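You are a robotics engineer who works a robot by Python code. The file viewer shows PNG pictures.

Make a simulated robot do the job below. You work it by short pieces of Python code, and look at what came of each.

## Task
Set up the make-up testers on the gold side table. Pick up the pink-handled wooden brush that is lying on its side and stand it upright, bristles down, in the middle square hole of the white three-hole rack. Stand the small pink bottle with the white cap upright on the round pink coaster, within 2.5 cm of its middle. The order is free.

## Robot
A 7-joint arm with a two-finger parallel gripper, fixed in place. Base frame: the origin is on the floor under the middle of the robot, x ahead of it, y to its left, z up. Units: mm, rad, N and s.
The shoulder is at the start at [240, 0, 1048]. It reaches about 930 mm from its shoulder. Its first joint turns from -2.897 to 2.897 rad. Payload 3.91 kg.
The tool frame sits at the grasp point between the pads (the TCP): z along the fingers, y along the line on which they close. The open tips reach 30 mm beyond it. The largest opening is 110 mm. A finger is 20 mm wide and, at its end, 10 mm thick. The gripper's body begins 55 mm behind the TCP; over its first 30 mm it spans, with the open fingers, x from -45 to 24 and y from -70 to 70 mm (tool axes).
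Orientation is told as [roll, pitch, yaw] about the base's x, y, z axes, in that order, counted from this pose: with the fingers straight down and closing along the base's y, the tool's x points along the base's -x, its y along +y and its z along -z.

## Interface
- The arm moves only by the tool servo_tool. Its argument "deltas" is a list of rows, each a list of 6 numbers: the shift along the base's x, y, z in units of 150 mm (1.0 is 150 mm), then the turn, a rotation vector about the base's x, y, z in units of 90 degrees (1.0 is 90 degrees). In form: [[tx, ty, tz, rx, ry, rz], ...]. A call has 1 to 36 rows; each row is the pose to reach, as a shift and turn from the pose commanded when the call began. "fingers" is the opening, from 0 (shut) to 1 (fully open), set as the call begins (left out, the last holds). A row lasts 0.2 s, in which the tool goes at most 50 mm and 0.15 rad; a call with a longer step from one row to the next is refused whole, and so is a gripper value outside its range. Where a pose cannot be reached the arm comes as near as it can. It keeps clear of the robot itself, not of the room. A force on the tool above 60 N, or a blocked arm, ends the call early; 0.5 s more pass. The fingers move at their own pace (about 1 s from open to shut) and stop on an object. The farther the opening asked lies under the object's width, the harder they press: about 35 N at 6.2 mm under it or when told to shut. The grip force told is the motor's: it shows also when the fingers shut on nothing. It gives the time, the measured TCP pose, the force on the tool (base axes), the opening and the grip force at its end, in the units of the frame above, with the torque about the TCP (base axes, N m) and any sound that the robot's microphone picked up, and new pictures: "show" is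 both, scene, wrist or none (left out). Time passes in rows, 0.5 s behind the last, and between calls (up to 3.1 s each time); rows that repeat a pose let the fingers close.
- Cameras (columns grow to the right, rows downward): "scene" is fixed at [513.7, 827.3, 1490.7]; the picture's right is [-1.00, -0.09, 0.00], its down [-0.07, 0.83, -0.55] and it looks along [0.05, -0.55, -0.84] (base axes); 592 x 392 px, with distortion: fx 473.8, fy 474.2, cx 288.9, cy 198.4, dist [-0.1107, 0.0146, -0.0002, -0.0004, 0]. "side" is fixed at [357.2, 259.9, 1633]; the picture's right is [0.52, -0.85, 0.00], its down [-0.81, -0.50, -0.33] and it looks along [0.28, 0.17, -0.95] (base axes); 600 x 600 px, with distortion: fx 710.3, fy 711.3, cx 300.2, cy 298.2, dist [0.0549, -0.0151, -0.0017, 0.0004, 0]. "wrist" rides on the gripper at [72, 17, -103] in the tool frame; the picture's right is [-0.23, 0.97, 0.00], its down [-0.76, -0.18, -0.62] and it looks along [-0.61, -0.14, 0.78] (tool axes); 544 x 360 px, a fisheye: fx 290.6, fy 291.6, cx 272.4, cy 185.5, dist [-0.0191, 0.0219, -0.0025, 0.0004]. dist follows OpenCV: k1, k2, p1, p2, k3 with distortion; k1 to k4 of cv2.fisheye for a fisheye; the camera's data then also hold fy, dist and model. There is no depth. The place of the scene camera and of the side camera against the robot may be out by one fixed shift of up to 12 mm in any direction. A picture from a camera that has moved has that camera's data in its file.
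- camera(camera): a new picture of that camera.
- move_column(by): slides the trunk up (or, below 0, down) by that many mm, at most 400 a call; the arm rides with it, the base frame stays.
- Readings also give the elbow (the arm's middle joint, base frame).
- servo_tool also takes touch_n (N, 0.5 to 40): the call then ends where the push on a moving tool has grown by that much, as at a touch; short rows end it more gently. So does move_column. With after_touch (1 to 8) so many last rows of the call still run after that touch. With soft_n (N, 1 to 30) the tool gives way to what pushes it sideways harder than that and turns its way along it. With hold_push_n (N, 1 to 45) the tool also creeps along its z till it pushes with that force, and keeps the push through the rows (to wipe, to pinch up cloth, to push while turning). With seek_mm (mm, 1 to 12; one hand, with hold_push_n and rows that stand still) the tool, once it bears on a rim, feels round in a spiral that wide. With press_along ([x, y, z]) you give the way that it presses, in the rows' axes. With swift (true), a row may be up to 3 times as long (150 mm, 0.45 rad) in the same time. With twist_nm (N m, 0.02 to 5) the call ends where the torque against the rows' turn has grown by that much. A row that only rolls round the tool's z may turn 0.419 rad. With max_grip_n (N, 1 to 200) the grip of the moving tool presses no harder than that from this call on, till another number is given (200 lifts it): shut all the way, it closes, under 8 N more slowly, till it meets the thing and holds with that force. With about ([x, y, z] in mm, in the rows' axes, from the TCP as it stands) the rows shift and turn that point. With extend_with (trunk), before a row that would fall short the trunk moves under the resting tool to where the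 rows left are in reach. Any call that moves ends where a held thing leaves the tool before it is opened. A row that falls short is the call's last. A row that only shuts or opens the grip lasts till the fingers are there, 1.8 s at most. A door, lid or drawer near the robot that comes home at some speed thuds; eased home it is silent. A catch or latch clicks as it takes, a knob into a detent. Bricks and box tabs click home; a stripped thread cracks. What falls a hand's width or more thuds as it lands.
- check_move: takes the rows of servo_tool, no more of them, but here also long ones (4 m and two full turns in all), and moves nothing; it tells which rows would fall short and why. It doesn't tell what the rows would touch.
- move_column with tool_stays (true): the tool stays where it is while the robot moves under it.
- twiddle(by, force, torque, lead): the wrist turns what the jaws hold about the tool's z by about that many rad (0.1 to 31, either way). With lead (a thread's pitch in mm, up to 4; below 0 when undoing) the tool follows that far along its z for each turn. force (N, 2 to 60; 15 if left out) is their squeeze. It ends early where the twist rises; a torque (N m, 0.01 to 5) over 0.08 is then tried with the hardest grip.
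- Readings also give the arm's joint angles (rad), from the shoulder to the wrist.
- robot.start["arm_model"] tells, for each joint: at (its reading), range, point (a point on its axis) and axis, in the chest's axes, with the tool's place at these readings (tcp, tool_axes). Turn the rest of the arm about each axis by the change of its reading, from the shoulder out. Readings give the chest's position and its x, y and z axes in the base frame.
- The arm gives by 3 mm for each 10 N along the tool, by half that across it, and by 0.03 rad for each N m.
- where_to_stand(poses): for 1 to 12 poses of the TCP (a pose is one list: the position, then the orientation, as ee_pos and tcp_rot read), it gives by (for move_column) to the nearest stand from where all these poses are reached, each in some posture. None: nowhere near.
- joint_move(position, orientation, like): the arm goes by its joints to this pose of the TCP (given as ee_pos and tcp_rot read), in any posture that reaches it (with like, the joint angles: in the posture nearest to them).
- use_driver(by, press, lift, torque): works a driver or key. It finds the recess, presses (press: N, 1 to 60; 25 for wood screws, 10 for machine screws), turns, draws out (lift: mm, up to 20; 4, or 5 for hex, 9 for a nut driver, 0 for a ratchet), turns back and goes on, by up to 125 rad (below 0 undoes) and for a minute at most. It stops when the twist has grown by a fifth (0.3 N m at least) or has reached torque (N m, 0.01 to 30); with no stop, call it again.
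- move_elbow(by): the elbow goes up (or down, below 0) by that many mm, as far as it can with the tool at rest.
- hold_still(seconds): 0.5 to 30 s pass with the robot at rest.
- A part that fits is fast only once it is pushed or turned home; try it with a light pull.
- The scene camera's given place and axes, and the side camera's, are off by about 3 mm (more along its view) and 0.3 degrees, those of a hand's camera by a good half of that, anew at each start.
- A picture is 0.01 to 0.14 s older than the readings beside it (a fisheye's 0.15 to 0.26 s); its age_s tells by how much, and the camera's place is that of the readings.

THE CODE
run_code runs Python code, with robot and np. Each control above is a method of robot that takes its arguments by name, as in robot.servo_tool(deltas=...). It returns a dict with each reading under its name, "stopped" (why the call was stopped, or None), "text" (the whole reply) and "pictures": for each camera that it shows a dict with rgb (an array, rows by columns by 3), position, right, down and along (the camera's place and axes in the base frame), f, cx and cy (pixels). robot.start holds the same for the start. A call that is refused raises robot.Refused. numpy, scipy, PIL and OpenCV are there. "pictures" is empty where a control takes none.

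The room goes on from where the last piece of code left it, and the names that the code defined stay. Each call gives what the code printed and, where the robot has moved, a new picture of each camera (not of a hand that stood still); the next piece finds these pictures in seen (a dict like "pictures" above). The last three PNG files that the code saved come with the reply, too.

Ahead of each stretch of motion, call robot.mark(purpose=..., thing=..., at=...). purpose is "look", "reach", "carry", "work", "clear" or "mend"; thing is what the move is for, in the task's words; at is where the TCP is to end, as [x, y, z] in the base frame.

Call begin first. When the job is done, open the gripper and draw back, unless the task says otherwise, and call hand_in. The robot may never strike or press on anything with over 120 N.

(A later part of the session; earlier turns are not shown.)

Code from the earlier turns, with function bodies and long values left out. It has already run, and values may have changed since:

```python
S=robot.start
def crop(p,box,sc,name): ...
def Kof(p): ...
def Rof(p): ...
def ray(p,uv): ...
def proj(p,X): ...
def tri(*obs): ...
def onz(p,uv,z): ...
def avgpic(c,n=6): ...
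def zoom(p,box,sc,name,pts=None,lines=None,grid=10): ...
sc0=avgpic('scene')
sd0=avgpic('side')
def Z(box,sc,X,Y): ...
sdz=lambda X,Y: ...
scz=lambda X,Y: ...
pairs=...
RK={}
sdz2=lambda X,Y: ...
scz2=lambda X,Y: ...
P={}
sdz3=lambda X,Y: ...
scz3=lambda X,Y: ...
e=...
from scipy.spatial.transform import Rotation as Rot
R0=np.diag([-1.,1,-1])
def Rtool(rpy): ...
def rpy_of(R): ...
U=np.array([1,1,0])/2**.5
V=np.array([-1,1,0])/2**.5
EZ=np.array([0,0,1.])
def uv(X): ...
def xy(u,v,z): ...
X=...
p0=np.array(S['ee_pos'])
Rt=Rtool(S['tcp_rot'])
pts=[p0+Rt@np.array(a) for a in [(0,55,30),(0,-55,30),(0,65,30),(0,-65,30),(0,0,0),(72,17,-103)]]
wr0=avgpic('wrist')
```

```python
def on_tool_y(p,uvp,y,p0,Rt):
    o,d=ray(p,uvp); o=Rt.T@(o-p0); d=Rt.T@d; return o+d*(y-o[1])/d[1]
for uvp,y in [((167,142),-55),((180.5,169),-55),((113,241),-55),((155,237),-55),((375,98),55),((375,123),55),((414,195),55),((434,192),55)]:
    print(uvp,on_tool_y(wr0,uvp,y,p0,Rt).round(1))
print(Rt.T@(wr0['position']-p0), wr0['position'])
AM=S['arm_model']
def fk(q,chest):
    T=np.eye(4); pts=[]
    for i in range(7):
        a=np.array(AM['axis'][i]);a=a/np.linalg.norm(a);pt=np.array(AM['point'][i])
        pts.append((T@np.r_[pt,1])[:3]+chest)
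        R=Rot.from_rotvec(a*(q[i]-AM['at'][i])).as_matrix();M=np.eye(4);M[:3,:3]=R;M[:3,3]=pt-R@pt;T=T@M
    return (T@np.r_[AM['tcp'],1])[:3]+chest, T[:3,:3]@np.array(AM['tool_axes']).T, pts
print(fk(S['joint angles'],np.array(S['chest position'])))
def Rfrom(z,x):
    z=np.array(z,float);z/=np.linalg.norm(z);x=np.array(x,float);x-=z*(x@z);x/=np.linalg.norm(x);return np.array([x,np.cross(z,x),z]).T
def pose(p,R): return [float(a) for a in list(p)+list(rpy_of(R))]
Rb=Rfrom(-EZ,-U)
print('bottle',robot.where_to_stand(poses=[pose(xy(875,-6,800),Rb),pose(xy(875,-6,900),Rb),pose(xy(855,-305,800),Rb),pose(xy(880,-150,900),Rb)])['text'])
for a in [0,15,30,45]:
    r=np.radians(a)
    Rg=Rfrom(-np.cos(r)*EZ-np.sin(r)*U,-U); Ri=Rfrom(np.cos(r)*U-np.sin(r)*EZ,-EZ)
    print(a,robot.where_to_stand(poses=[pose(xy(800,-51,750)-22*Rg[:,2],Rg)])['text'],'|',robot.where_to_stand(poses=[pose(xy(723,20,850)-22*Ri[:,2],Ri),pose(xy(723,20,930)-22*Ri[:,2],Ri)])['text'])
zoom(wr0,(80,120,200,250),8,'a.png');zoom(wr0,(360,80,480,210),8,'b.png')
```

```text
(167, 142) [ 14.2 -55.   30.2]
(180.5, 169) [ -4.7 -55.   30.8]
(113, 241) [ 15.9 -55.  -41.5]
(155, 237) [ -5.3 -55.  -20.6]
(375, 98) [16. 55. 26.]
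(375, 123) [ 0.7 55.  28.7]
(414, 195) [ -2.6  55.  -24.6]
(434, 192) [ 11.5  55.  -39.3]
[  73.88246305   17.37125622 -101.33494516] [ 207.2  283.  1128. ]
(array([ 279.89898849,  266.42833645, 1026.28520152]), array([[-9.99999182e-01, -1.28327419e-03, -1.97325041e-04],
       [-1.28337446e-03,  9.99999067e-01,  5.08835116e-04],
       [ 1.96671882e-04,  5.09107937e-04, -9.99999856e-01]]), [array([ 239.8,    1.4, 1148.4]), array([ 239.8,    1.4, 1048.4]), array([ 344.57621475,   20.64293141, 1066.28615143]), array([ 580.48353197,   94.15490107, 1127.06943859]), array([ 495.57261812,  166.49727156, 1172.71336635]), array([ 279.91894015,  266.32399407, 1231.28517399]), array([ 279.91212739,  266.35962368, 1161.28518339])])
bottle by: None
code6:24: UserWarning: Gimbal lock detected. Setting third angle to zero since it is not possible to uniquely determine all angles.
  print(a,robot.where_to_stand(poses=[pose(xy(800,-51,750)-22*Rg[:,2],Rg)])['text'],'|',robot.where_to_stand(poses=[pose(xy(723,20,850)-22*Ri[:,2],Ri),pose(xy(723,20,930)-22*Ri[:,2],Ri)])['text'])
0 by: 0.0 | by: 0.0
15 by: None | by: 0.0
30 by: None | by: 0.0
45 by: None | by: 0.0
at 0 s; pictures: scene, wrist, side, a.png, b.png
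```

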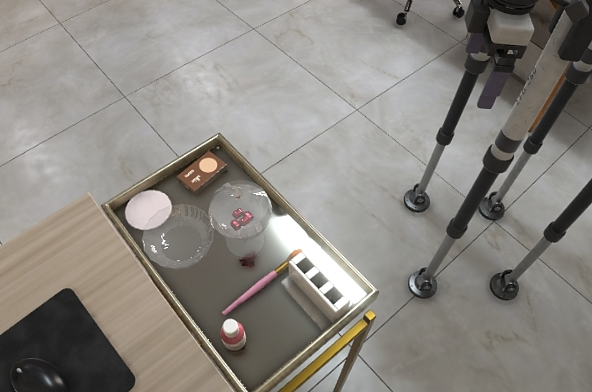

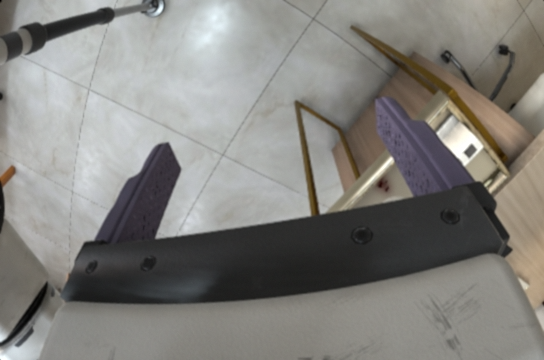

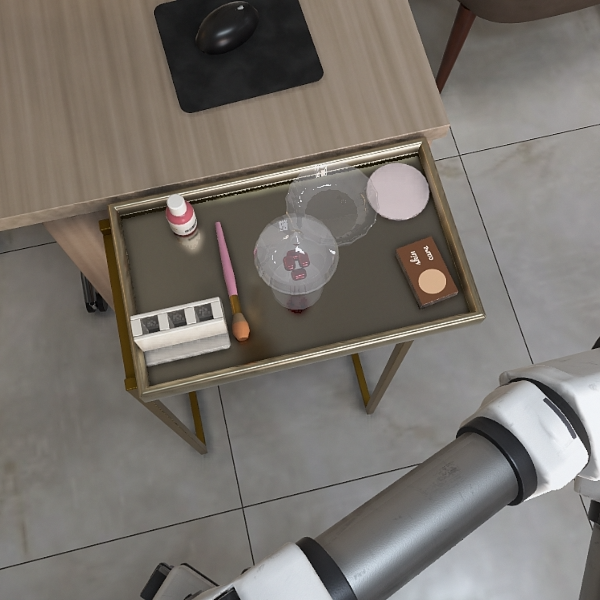

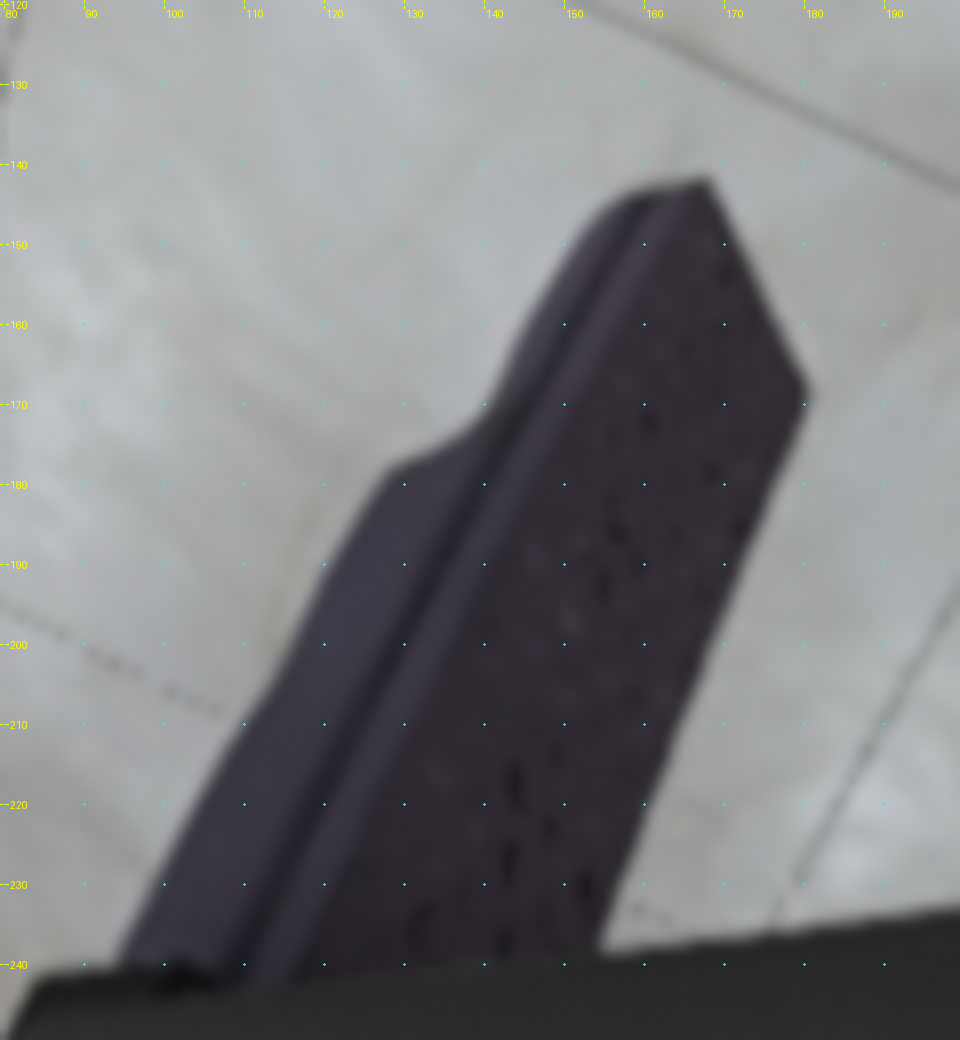

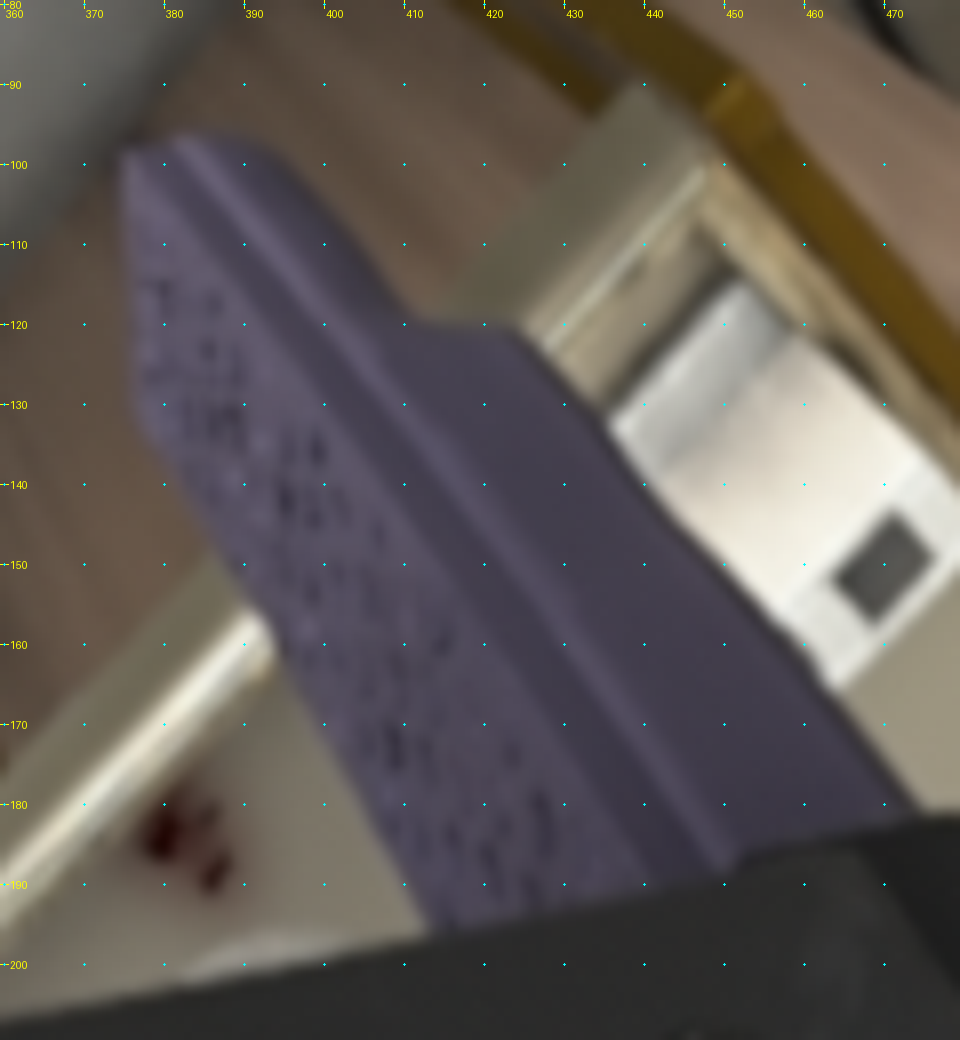

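```python
from scipy.spatial.transform import Slerp, RotationSpline
from scipy.interpolate import PchipInterpolator, CubicSpline
import warnings; warnings.filterwarnings('ignore')
CMD={'p':np.array(S['ee_pos'],float),'R':Rtool([0,0,0])}
def Rlean(yaw_deg,lean_deg,side_deg=0):
    # heading = u turned by yaw; lean>0: fingers point outward; side>0: wrist leans to +v
    y=np.radians(yaw_deg);l=np.radians(lean_deg);h=np.cos(y)*U+np.sin(y)*V
    R=Rfrom(-np.cos(l)*EZ+np.sin(l)*h,-np.cos(l)*h-np.sin(l)*EZ)
    return Rot.from_rotvec(-h*np.radians(side_deg)).as_matrix()@R
def path(wps,step=35,rstep=0.11,start=None,nmin=2):
    st=start or (CMD['p'],CMD['R']); W=[st]+list(wps)
    ps=np.array([w[0] for w in W]); Rs=Rot.from_matrix([w[1] for w in W])
    c=[0]
    for i in range(1,len(W)): c.append(c[-1]+max(np.linalg.norm(ps[i]-ps[i-1])/step,(Rs[i]*Rs[i-1].inv()).magnitude()/rstep,1e-3))
    f=PchipInterpolator(c,np.array([uv(p) for p in ps])); sl=Slerp(c,Rs)
    n=max(nmin,int(np.ceil(c[-1]+1.5)))
    while True:
        w=np.minimum(1,np.minimum(np.arange(1,n+1),np.arange(n,0,-1))/2.6); s=np.minimum(np.cumsum(w)/w.sum()*c[-1],c[-1])
        out=[(xy(*f(t)),sl(t).as_matrix()) for t in s]; A=[st]+out
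        if all(np.linalg.norm(A[i+1][0]-A[i][0])<48 and Rot.from_matrix(A[i+1][1]@A[i][1].T).magnitude()<0.145 for i in range(n)): return out
        n+=1
def rows(ps): return [[float(a) for a in np.r_[(p-CMD['p'])/150,Rot.from_matrix(R@CMD['R'].T).as_rotvec()/(np.pi/2)]] for p,R in ps]
LOG=[]
def report(r):
    print('stopped:',r['stopped'],'| uvz',uv(r['ee_pos']).round(1),'cmd',uv(CMD['p']).round(1),'rot err',Rot.from_matrix(Rtool(r['tcp_rot'])@CMD['R'].T).as_rotvec().round(3)); print(r['text'])
def go(ps,**kw):
    r=robot.servo_tool(deltas=rows(ps),**kw); LOG.append(r)
    if r['stopped']: CMD['p']=np.array(r['ee_pos'],float); CMD['R']=Rtool(r['tcp_rot'])
    else: CMD['p'],CMD['R']=ps[-1]
    report(r); return r
def chk(ps): print(robot.check_move(deltas=rows(ps))['text'])
plan=[(xy(680,-5,900),Rlean(0,10)),(xy(820,-8,880),Rlean(5,25)),(xy(865,-7,795),Rlean(5,25)),(xy(865,-7,900),Rlean(5,25)),(xy(880,-150,920),Rlean(0,25)),(xy(845,-305,900),Rlean(-5,25)),(xy(845,-305,800),Rlean(-5,25)),(xy(845,-305,900),Rlean(-5,25)),(xy(860,-150,930),Rlean(0,15)),(xy(845,-51,880),Rlean(0,0)),(xy(845,-51,773),Rlean(0,0)),(xy(845,-51,900),Rlean(0,0)),(xy(780,0,950),Rlean(0,45)),(xy(700,20,960),Rlean(0,90)),(xy(700,20,890),Rlean(0,90))]
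chk(plan)
for ug,l,sdg in [(845,0,0),(850,0,0),(860,0,0),(840,-5,0),(835,-5,8),(845,0,8),(830,-8,0)]:
    print(ug,l,sdg,end=': '); chk([plan[0],(xy(ug,-51,773),Rlean(0,l,sdg))])
```

```text
every row is in reach
845 0 0: every row is in reach
850 0 0: every row is in reach
860 0 0: every row is in reach
840 -5 0: every row is in reach
835 -5 8: every row is in reach
845 0 8: every row is in reach
830 -8 0: every row is in reach
at 0 s; pictures: scene, wrist, side
```

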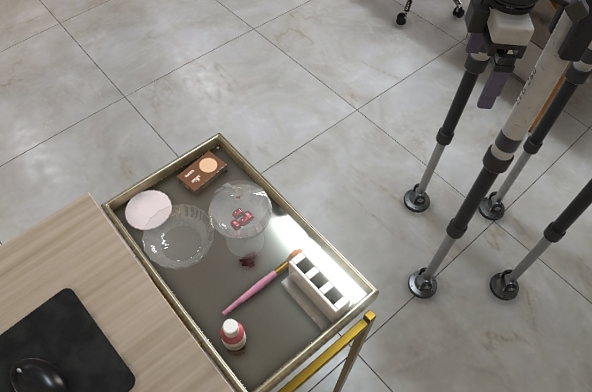

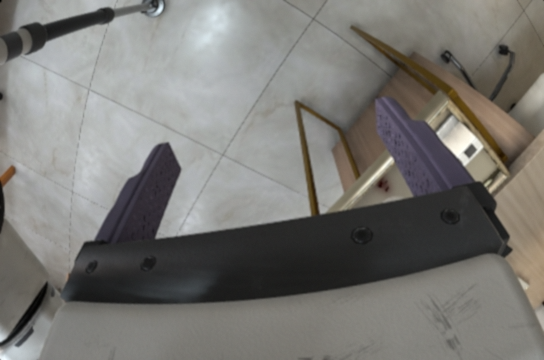

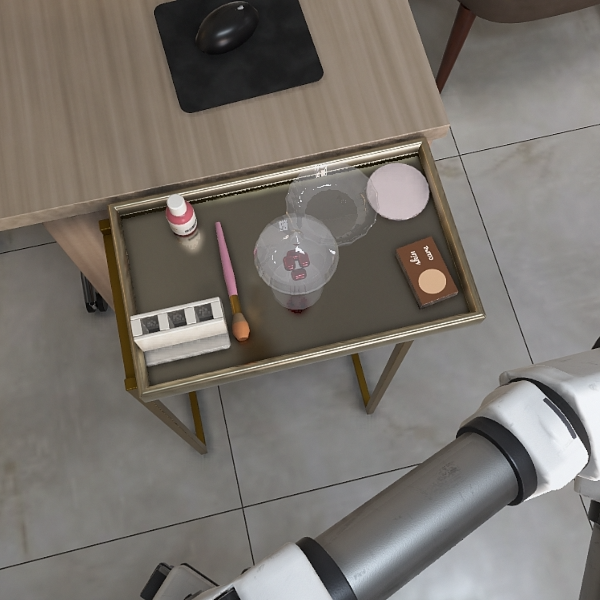

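```python
def mark(purpose,thing,p): robot.mark(purpose=purpose,thing=thing,at=[float(round(a,1)) for a in p])
mark('reach','small pink bottle with the white cap',xy(870,-6,797))
r=go(path([(xy(690,-8,900),Rlean(0,12))],step=40,rstep=0.12),fingers=0.6)
def still(n=8):
    rs=[robot.camera(camera='wrist') for i in range(n)]
    return rs
w1=avgpic('wrist'); sc1=avgpic('scene'); sd1=avgpic('side'); r1=r
print(Rtool(r['tcp_rot']).T@(w1['position']-r['ee_pos']))
allpts=[RK[k] for k in RK]+[P[k] for k in ['cap_top','handle_end','ferrule_start']]
zoom(w1,(130,20,400,230),5,'a.png',pts=allpts,grid=20)
```

```text
stopped: None | uvz [689.7 -10.3 898.1] cmd [690.  -8. 900.] rot err [ 0.001 -0.003 -0.001]
time_s: 2.5
ee_pos: [495.0, 480.4, 898.1]
tcp_rot: [-0.001, -0.212, 0.785]
wrist_force: [0.2, -0.2, 0.0]
ft_torque: [-0.01, -0.01, 0.02]
grip_width: 65.7
finger_force: 0.0
joint angles: [-0.208, 1.665, -1.518, 1.794, -1.669, 1.531, -1.916]
elbow: [581.2, 112.8, 1085.3]
joints allow a turn about the tool's z of: [5.061, -1.047]
trunk travel left (down, up): [-563.0, 120.0]
chest position: [139.8, 1.3, 1048.7]
chest axes: [[1.0, 0.0, 0.0], [0.0, 1.0, 0.0002], [0.0, -0.0002, 1.0]]
[  74.16331156   17.18315583 -103.4377222 ]
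at 2 s; pictures: scene, wrist, side, a.png
```

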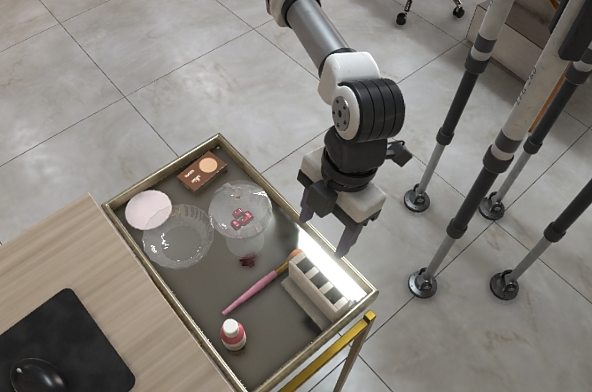

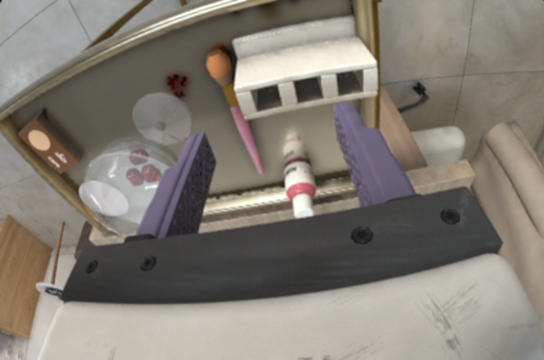

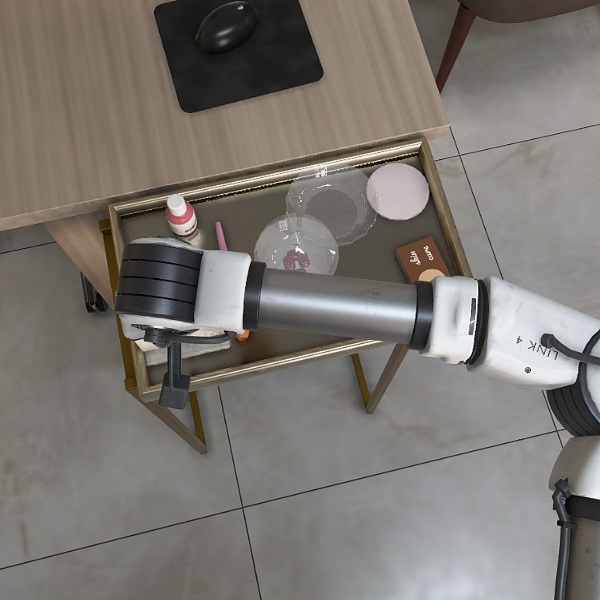

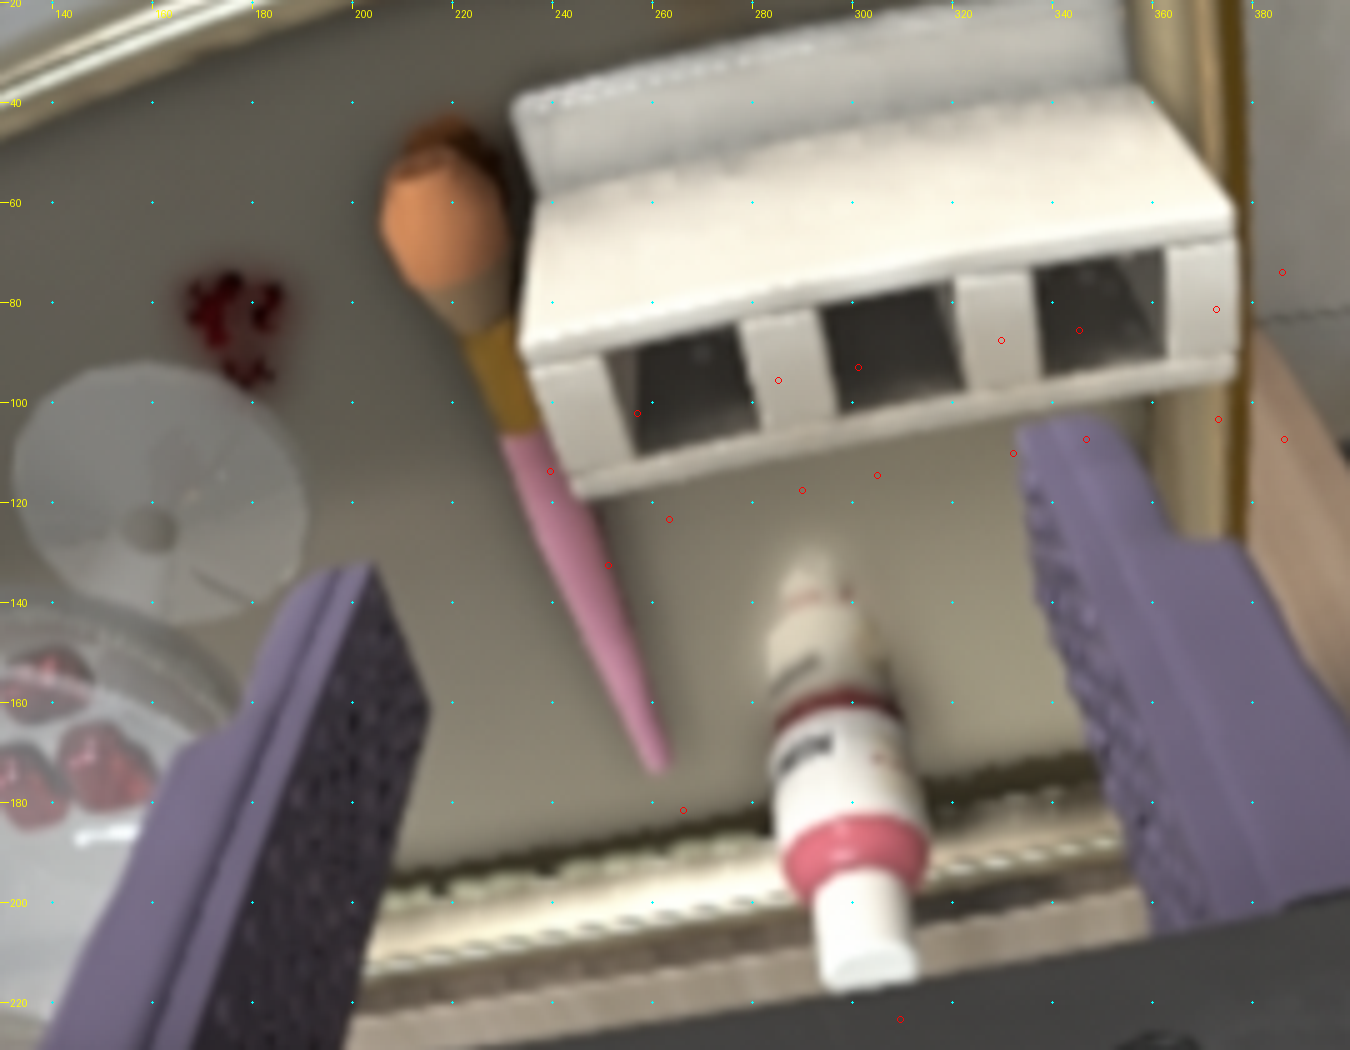

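```python
from scipy.optimize import least_squares
wz1=lambda X,Y:Z((130,20),5,X,Y)
OBS=[]
for k,(a,b) in pairs.items():
    if k!='top_near_l': OBS+= [(k,'side',sd0,sdz(*a),.4),(k,'scene',sc0,scz(*b),.4)]
for k,(a,b) in {'cap_top':((228,146),(279,725)),'handle_end':((607,335),(200,590)),'ferrule_start':((750,998),(778,142))}.items(): OBS+=[(k,'side',sd0,sdz2(*a),.5),(k,'scene',sc0,scz2(*b),.5)]
for k,(a,b) in {'coaster':((924,213),(234,359)),'box_disc':((1027,484),(472,181))}.items(): OBS+=[(k,'side',sd0,sdz3(*a),.4),(k,'scene',sc0,scz3(*b),.4)]
for k,(a,b) in {'tray_c_near_r':((1180,590),(514,58)),'tray_c_far_r':((1003,60),(56,341)),'tray_near_l':((158,828),(1148,683)),'dish_rim':((620,402),(602,358)),'bowl_rim':((727,252),(351,468)),'bowl_bot':((725,280),(366,495)),'knob':((620,345),(592,295))}.items(): OBS+=[(k,'side',sd0,sdz3(*a),1.5),(k,'scene',sc0,scz3(*b),1.5)]
for k,a in {'h1_b':(604,356),'h1_c':(738,320),'h1_d':(762,428),'h1_a':(636,459),'h2_b':(816,306),'h2_c':(953,277),'h2_d':(968,390),'h2_a':(837,415),'h3_b':(1030,267),'h3_c':(1166,245),'h3_d':(1167,360),'h3_a':(1040,379),'top_far_r':(577,501),'top_far_l':(1236,378),'handle_end':(660,768),'cap_top':(868,970)}.items(): OBS.append((k,'wrist',w1,wz1(*a),.6))
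OBS.append(('box_disc','wrist',w1,(39,140),1.0))
def adj(p,c,x):
    q=dict(p); R=Rof(p)
    if c=='wrist': dp=R.T@x[15:18]; dr=x[18:21]
    else: i=3 if c=='side' else 9; dp=x[:3]+R.T@x[i:i+3]; dr=x[i+3:i+6]
    R=Rot.from_rotvec(dr*1e-3).as_matrix()@R
    q['position']=p['position']+dp; q['right'],q['down'],q['along']=R; return q
def BA(known={}):
    names=sorted({o[0] for o in OBS})
    X0=[known[n][0] if n in known else tri(*[(o[2],o[3]) for o in OBS if o[0]==n])[0] for n in names]
    sig=np.array([7]*3+([2,2,4]+[4]*3)*2+[1.2,1.2,2]+[2.5]*3)
    def f(x):
        res=[x[:21]/sig]; X=x[21:].reshape(-1,3)
        for n,c,p,u,s in OBS: res.append((proj(adj(p,c,x),X[names.index(n)])[0]-u)/s)
        for n,(Xk,s) in known.items(): res.append((X[names.index(n)]-Xk)/s)
        return np.concatenate(res)
    s=least_squares(f,np.r_[np.zeros(21),np.ravel(X0)])
    cov=np.linalg.inv(s.jac.T@s.jac); sd=np.sqrt(np.diag(cov))
    print('cost',s.cost,len(s.fun)-len(s.x),'cam',s.x[:21].round(1))
    Q={n:s.x[21+3*i:24+3*i] for i,n in enumerate(names)}
    for i,n in enumerate(names): print(n,uv(Q[n]).round(1),sd[21+3*i:24+3*i].round(1))
    return s.x[:21],Q
CX,Q=BA()
p1=np.array(r1['ee_pos']);R1=Rtool(r1['tcp_rot'])
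tp=[p1+R1@np.array([x,y*32.9,30]) for x in(-5,15) for y in(-1,1)]
zoom(adj(sc1,'scene',CX),(285,125,425,270),8,'a.png',pts=tp+[w1['position']])
for uvp,y in [(wz1(373,562),-32.9),(wz1(431,708),-32.9),(wz1(1017,428),32.9),(wz1(1036,600),32.9)]:
    print(on_tool_y(w1,uvp,y,p1,R1).round(1))
print(fk(r1['joint angles'],np.array(r1['chest position']))[0],p1)
```

```text
cost 8.1046426223905 60 cam [ 0.9 -4.6 -5.8 -0.6  1.4 -1.3  4.3  0.2  1.7 -1.6 -0.   1.6  2.   1.2
 -3.4  0.1  0.2 -0.2 -0.1 -1.1  1.1]
bowl_bot [ 842.7 -213.4  728.4] [3.9 2.4 5.9]
bowl_rim [ 844.  -213.6  754.8] [3.9 2.4 5.5]
box_disc [ 709.3 -316.8  743.2] [3.1 2.  3.2]
cap_top [872.4 -10.7 800.5] [2.3 2.  2.4]
coaster [ 852.2 -311.2  733.6] [3.7 1.8 3.5]
dish_rim [ 750.5 -142.2  837.7] [2.9 2.2 4.5]
ferrule_start [751.1 -55.8 739.7] [2.1 1.7 3.2]
h1_a [730.  -27.6 790.9] [1.9 1.6 2.5]
h1_b [709.9 -27.4 790.1] [1.9 1.6 2.5]
h1_c [709.3  -5.9 789.6] [1.8 1.6 2.5]
h1_d [729.8  -6.3 790.2] [1.8 1.7 2.5]
h2_a [730.2   5.7 790. ] [1.8 1.7 2.5]
h2_b [709.5   6.1 789.9] [1.8 1.6 2.5]
h2_c [709.2  27.6 789.7] [1.7 1.7 2.5]
h2_d [730.2  27.3 790.1] [1.8 1.7 2.5]
h3_a [730.2  39.2 790.2] [1.8 1.8 2.4]
h3_b [709.7  39.5 789.7] [1.7 1.7 2.5]
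h3_c [709.3  61.  790.1] [1.7 1.8 2.5]
h3_d [730.   60.7 790.8] [1.7 1.8 2.4]
handle_end [862.2 -56.1 736.4] [2.5 1.9 2.9]
knob [ 752.4 -142.   886.9] [2.8 2.1 4. ]
top_far_l [735.8  72.2 790.9] [1.7 1.9 2.4]
top_far_r [735.5 -39.1 791.6] [1.9 1.6 2.4]
tray_c_far_r [ 914.  -365.1  747. ] [5.4 2.6 6. ]
tray_c_near_r [ 647.3 -367.2  743.4] [4.  3.2 6.4]
tray_near_l [645.1  80.4 746.7] [2.2 2.3 5.3]
[ 15.1 -32.9  27.1]
[ -3.5 -32.9  26.9]
[16.9 32.9 22.4]
[-4.3 32.9 25.9]
[494.3423271  480.96915816 898.66976916] [495.  480.4 898.1]
at 2 s; pictures: a.png
```

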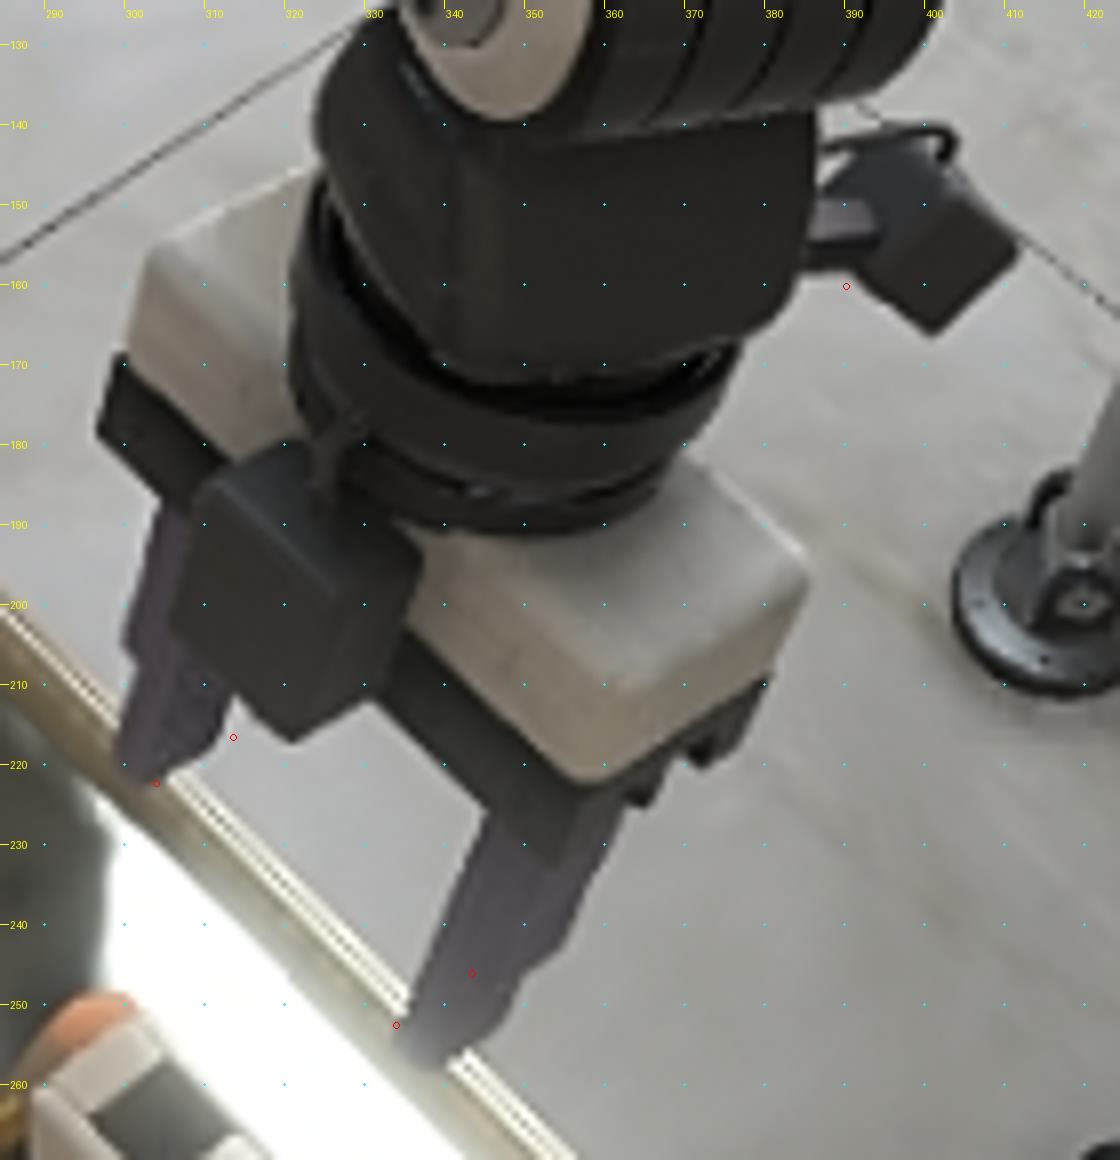

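```python
def toolcam(w,p,R):
    q=dict(w); q['position']=R.T@(w['position']-p); q['right'],q['down'],q['along']=Rof(w)@R; return q
tc0=toolcam(wr0,p0,Rt); tc1=toolcam(w1,p1,R1)
for t in (tc0,tc1): print(t['position'].round(1),Rof(t).round(4).tolist())
for rr,w in ((S,wr0),(r1,w1)):
    pp,RR,_=fk(rr['joint angles'],np.array(rr['chest position'])); t=toolcam(w,pp,RR); print('fk',t['position'].round(1),Rof(t).round(4).tolist())
FO=[((1,-1,110.2),(167.7,141.7)),((-1,-1,110.2),(180.7,168.5)),((1,1,110.2),(374.3,98)),((-1,1,110.2),(376,131)),
((1,-1,65.9),(204.1,131.9)),((-1,-1,65.9),(215.7,161.1)),((1,1,65.9),(332.9,105.1)),((-1,1,65.9),(336.7,139.5))]
def f(x): return np.concatenate([proj(tc1,[x[0]+a*x[3],x[1]+b*(w/2+x[4]),x[2]])[0]-u for (a,b,w),u in FO])
s=least_squares(f,[0,0,30,10,0]); print(s.x.round(2),s.fun.round(1))
s=least_squares(lambda x:f(np.r_[x,0]),[0,0,30,10]); print(s.x.round(2),s.fun.round(1))
zoom(w1,(170,115,240,185),12,'a.png');zoom(w1,(310,90,380,160),12,'b.png');zoom(sc1,(290,200,360,265),14,'c.png')
```

```text
[  73.9   17.4 -101.3] [[-0.2283, 0.9737, -0.003], [-0.761, -0.1803, -0.6232], [-0.6074, -0.1399, 0.7821]]
[  74.2   17.2 -103.4] [[-0.2282, 0.9736, 0.0006], [-0.7611, -0.178, -0.6236], [-0.6071, -0.1427, 0.7818]]
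fk [  72.7   16.7 -101.7] [[-0.2285, 0.9736, -0.0006], [-0.7608, -0.179, -0.6238], [-0.6075, -0.1421, 0.7816]]
fk [  74.1   15.8 -103. ] [[-0.2251, 0.9743, -0.0014], [-0.7626, -0.1771, -0.6221], [-0.6063, -0.139, 0.783]]
[ 3.95 -0.29 29.95  9.69  0.9 ] [ 0.1  0.   0.4  1.   0.   0.   0.2 -0.  -0.1  0.3  0.2  0.7 -0.6 -0.2
  0.1 -1.7]
[ 5.29  0.05 27.4   9.5 ] [-0.2  0.1  0.1  1.1  0.3 -0.   0.5 -0.1  0.3  0.2  0.6  0.6 -1.1 -0.1
 -0.4 -1.6]
at 2 s; pictures: a.png, b.png, c.png
```

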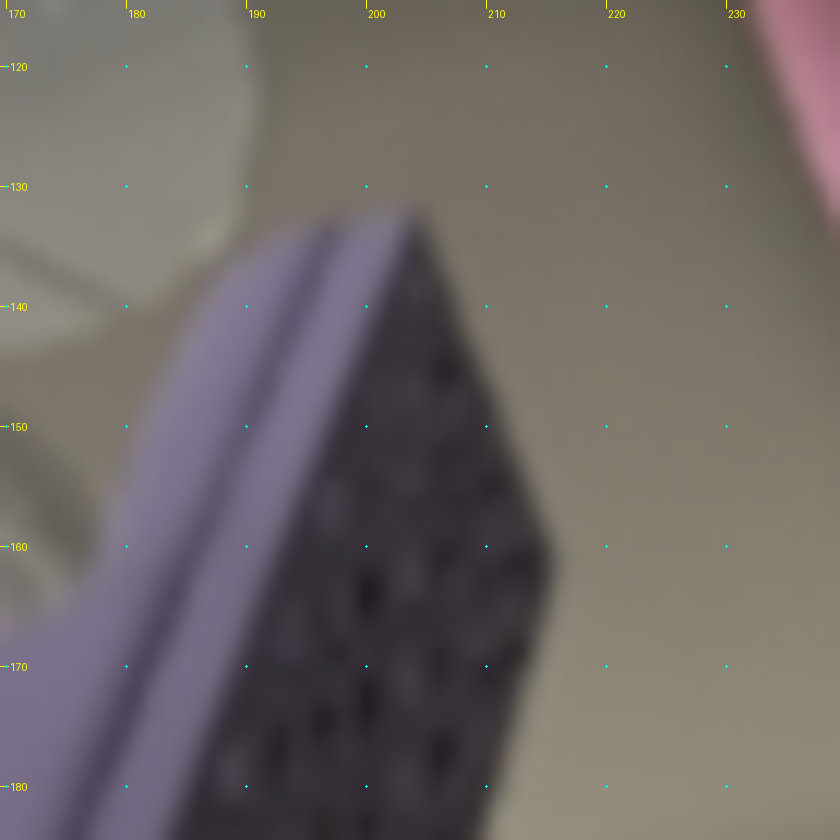

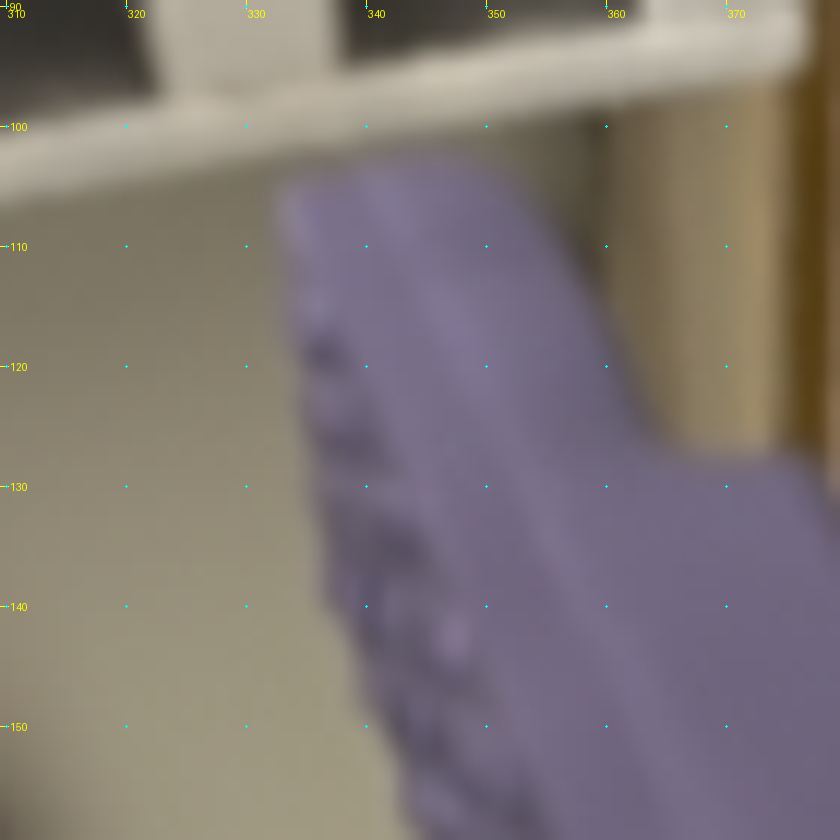

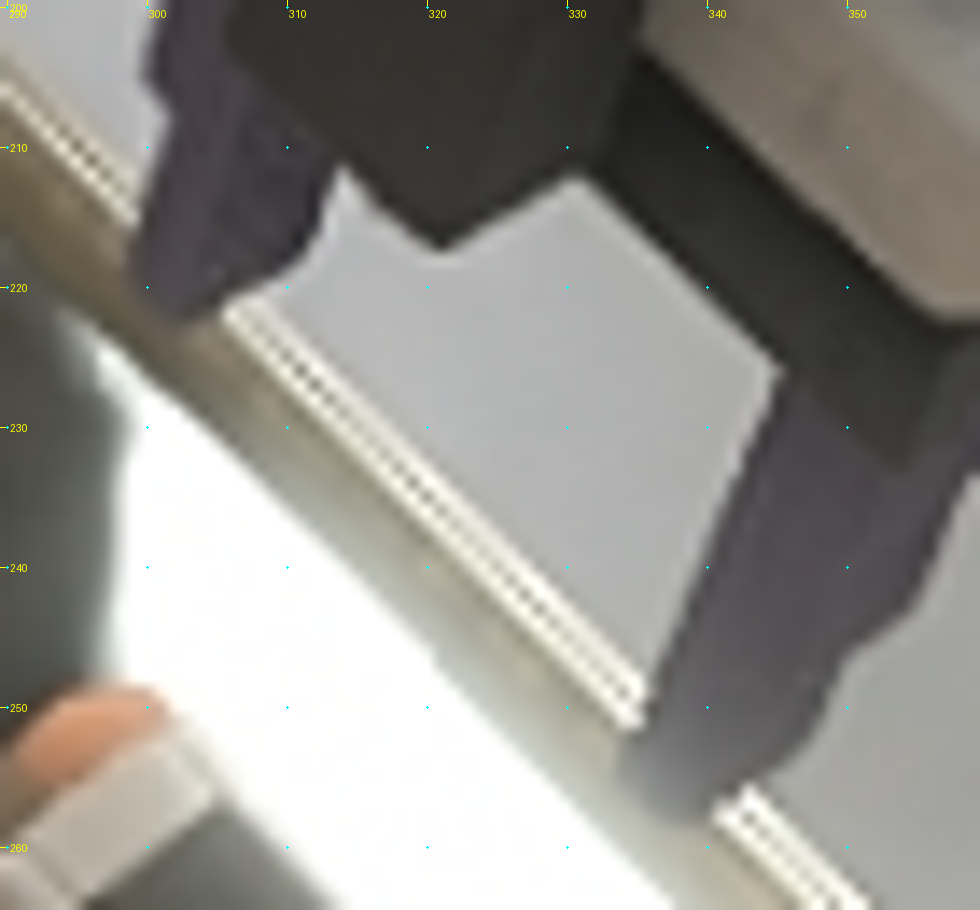

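```python
KN={}
for (a,b,w),u in FO[4:]:
    n=f'f1_{a}_{b}'; KN[n]=(p1+R1@np.array([a*9.7,b*(w/2+.8),30]),0.4); OBS.append((n,'wrist',w1,u,.7))
scz4=lambda X,Y:Z((290,200),14,X,Y)
OBS+=[('f1_-1_-1','scene',sc1,scz4(178,331),.6),('f1_1_-1','scene',sc1,scz4(312,257),.6),('f1_-1_1','scene',sc1,scz4(612,775),.8)]
CX,Q=BA(KN)
SD=lambda p:adj(p,'side',CX); SC=lambda p:adj(p,'scene',CX); WR=lambda p:adj(p,'wrist',CX)
def circ(c,r,n=40): return [np.array(c)+r*(np.cos(t)*U+np.sin(t)*V) for t in np.linspace(0,2*np.pi,n)]
ct=Q['cap_top']
L=[circ(ct,9.7),circ(ct-EZ*20,9.7),circ(ct-EZ*32,18),circ(ct-EZ*70,18)]
zoom(WR(w1),(260,140,340,230),10,'a.png',lines=L);zoom(SD(sd0),(150,185,210,250),12,'b.png',lines=L);zoom(SC(sc0),(205,305,260,360),14,'c.png',lines=L)
```

```text
cost 13.868629591485808 74 cam [ 2.5 -3.7 -7.3 -1.   1.   0.5  3.1  1.4  2.1 -1.5 -0.6  2.2  1.4  0.9
 -2.9  0.9  2.6  1.5  1.5 -1.4  2. ]
bowl_bot [ 844.  -211.8  731.9] [3.  1.9 5.3]
bowl_rim [ 845.3 -212.   758.1] [3.  1.8 5. ]
box_disc [ 711.6 -314.6  746.5] [1.9 1.4 2.1]
cap_top [873.6 -10.5 803.2] [1.1 1.  1.2]
coaster [ 853.5 -308.9  737.1] [2.4 1.1 2.4]
dish_rim [ 752.4 -141.3  840.1] [2.  1.6 4. ]
f1_-1_-1 [705.3 -44.3 870.7] [0.3 0.3 0.4]
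f1_-1_1 [705.8  23.4 871. ] [0.3 0.3 0.4]
f1_1_-1 [686.4 -44.2 866.6] [0.3 0.3 0.4]
f1_1_1 [686.4  23.6 866.6] [0.3 0.3 0.4]
ferrule_start [753.  -55.4 743. ] [1.  0.7 2. ]
h1_a [732.  -27.4 793.7] [0.7 0.5 1.2]
h1_b [712.  -27.2 792.9] [0.6 0.5 1.2]
h1_c [711.5  -5.8 792.4] [0.6 0.5 1.2]
h1_d [731.8  -6.3 793. ] [0.6 0.6 1.2]
h2_a [732.2   5.7 792.8] [0.6 0.6 1.2]
h2_b [711.6   6.  792.7] [0.6 0.6 1.2]
h2_c [711.3  27.4 792.5] [0.5 0.6 1.2]
h2_d [732.2  27.1 792.9] [0.6 0.7 1.2]
h3_a [732.2  38.9 792.9] [0.6 0.7 1.2]
h3_b [711.8  39.2 792.5] [0.5 0.6 1.2]
h3_c [711.4  60.6 792.8] [0.5 0.7 1.2]
h3_d [732.   60.3 793.5] [0.5 0.7 1.2]
handle_end [863.4 -55.6 739.7] [1.3 0.9 1.7]
knob [ 754.3 -141.2  888.9] [1.9 1.6 3.6]
top_far_l [737.7  71.7 793.6] [0.6 0.8 1.2]
top_far_r [737.5 -38.8 794.3] [0.7 0.5 1.2]
tray_c_far_r [ 914.9 -362.5  750.4] [4.3 2.1 5.4]
tray_c_near_r [ 650.  -364.6  747. ] [3.1 2.7 5.8]
tray_near_l [647.6  79.9 749.8] [1.6 1.7 4.7]
at 2 s; pictures: a.png, b.png, c.png
```

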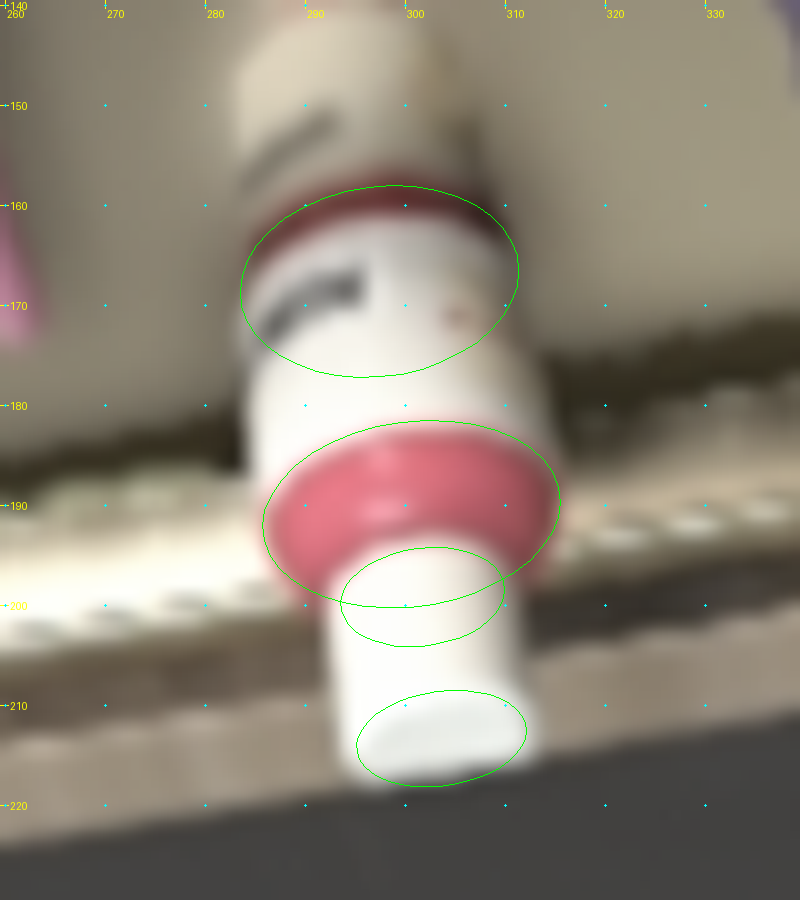

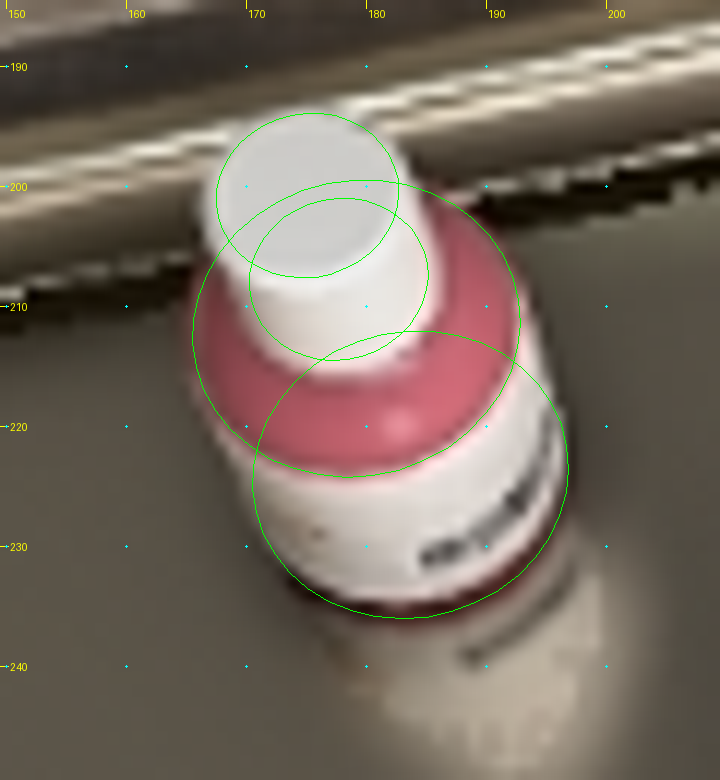

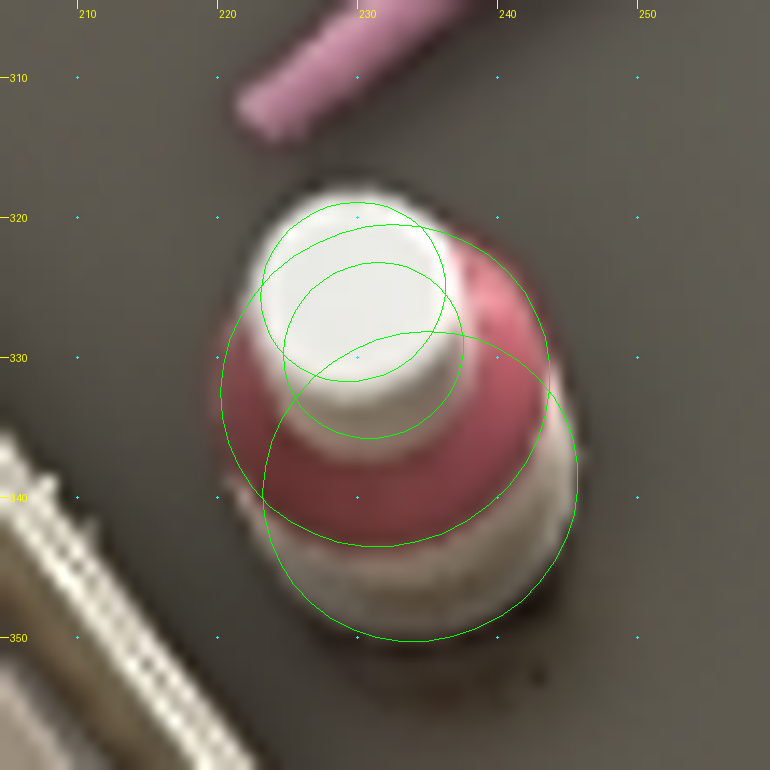

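```python
Rb=Rlean(0,15); gb=xy(873.6,-10.5,765)-19*Rb[:,2]
mark('reach','small pink bottle with the white cap',gb)
r2=go(path([(xy(825,-9.5,872),Rb),(gb-42*Rb[:,2],Rb)],step=35),fingers=0.52)
w2=avgpic('wrist'); sc2=avgpic('scene'); sd2=avgpic('side')
p2=np.array(r2['ee_pos']);R2=Rtool(r2['tcp_rot']); print(toolcam(w2,p2,R2)['position'])
def tips(p,R,w): return [[p+R@np.array([x,y*(w/2+.8),z]) for x,z in((-9.7,0),(-9.7,30),(9.7,30),(9.7,0))] for y in(-1,1)]
zoom(WR(w2),(160,60,400,250),5,'a.png',lines=L+tips(p2,R2,r2['grip_width']),grid=20);zoom(SC(sc2),(180,270,300,370),9,'b.png',lines=L[:1]+tips(p2,R2,r2['grip_width']))
```

```text
stopped: None | uvz [856.6 -10.6 823.1] cmd [857.8 -10.5 823.9] rot err [-0.003  0.001 -0.002]
time_s: 4.5
ee_pos: [613.2, 598.2, 823.1]
tcp_rot: [-0.002, -0.259, 0.784]
wrist_force: [0.7, 0.6, -0.8]
ft_torque: [0.01, -0.03, 0.05]
grip_width: 56.8
finger_force: 0.2
joint angles: [-0.496, 1.55, -1.62, 1.073, -1.754, 1.337, -2.328]
elbow: [542.6, 201.7, 1040.0]
joints allow a turn about the tool's z of: [5.411, -0.524]
trunk travel left (down, up): [-563.0, 120.0]
chest position: [139.9, 1.4, 1048.7]
chest axes: [[1.0, 0.0, -0.0001], [0.0, 1.0, 0.0], [0.0001, 0.0, 1.0]]
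[  71.82761213   17.55218593 -102.03335192]
at 5 s; pictures: scene, wrist, side, a.png, b.png
```

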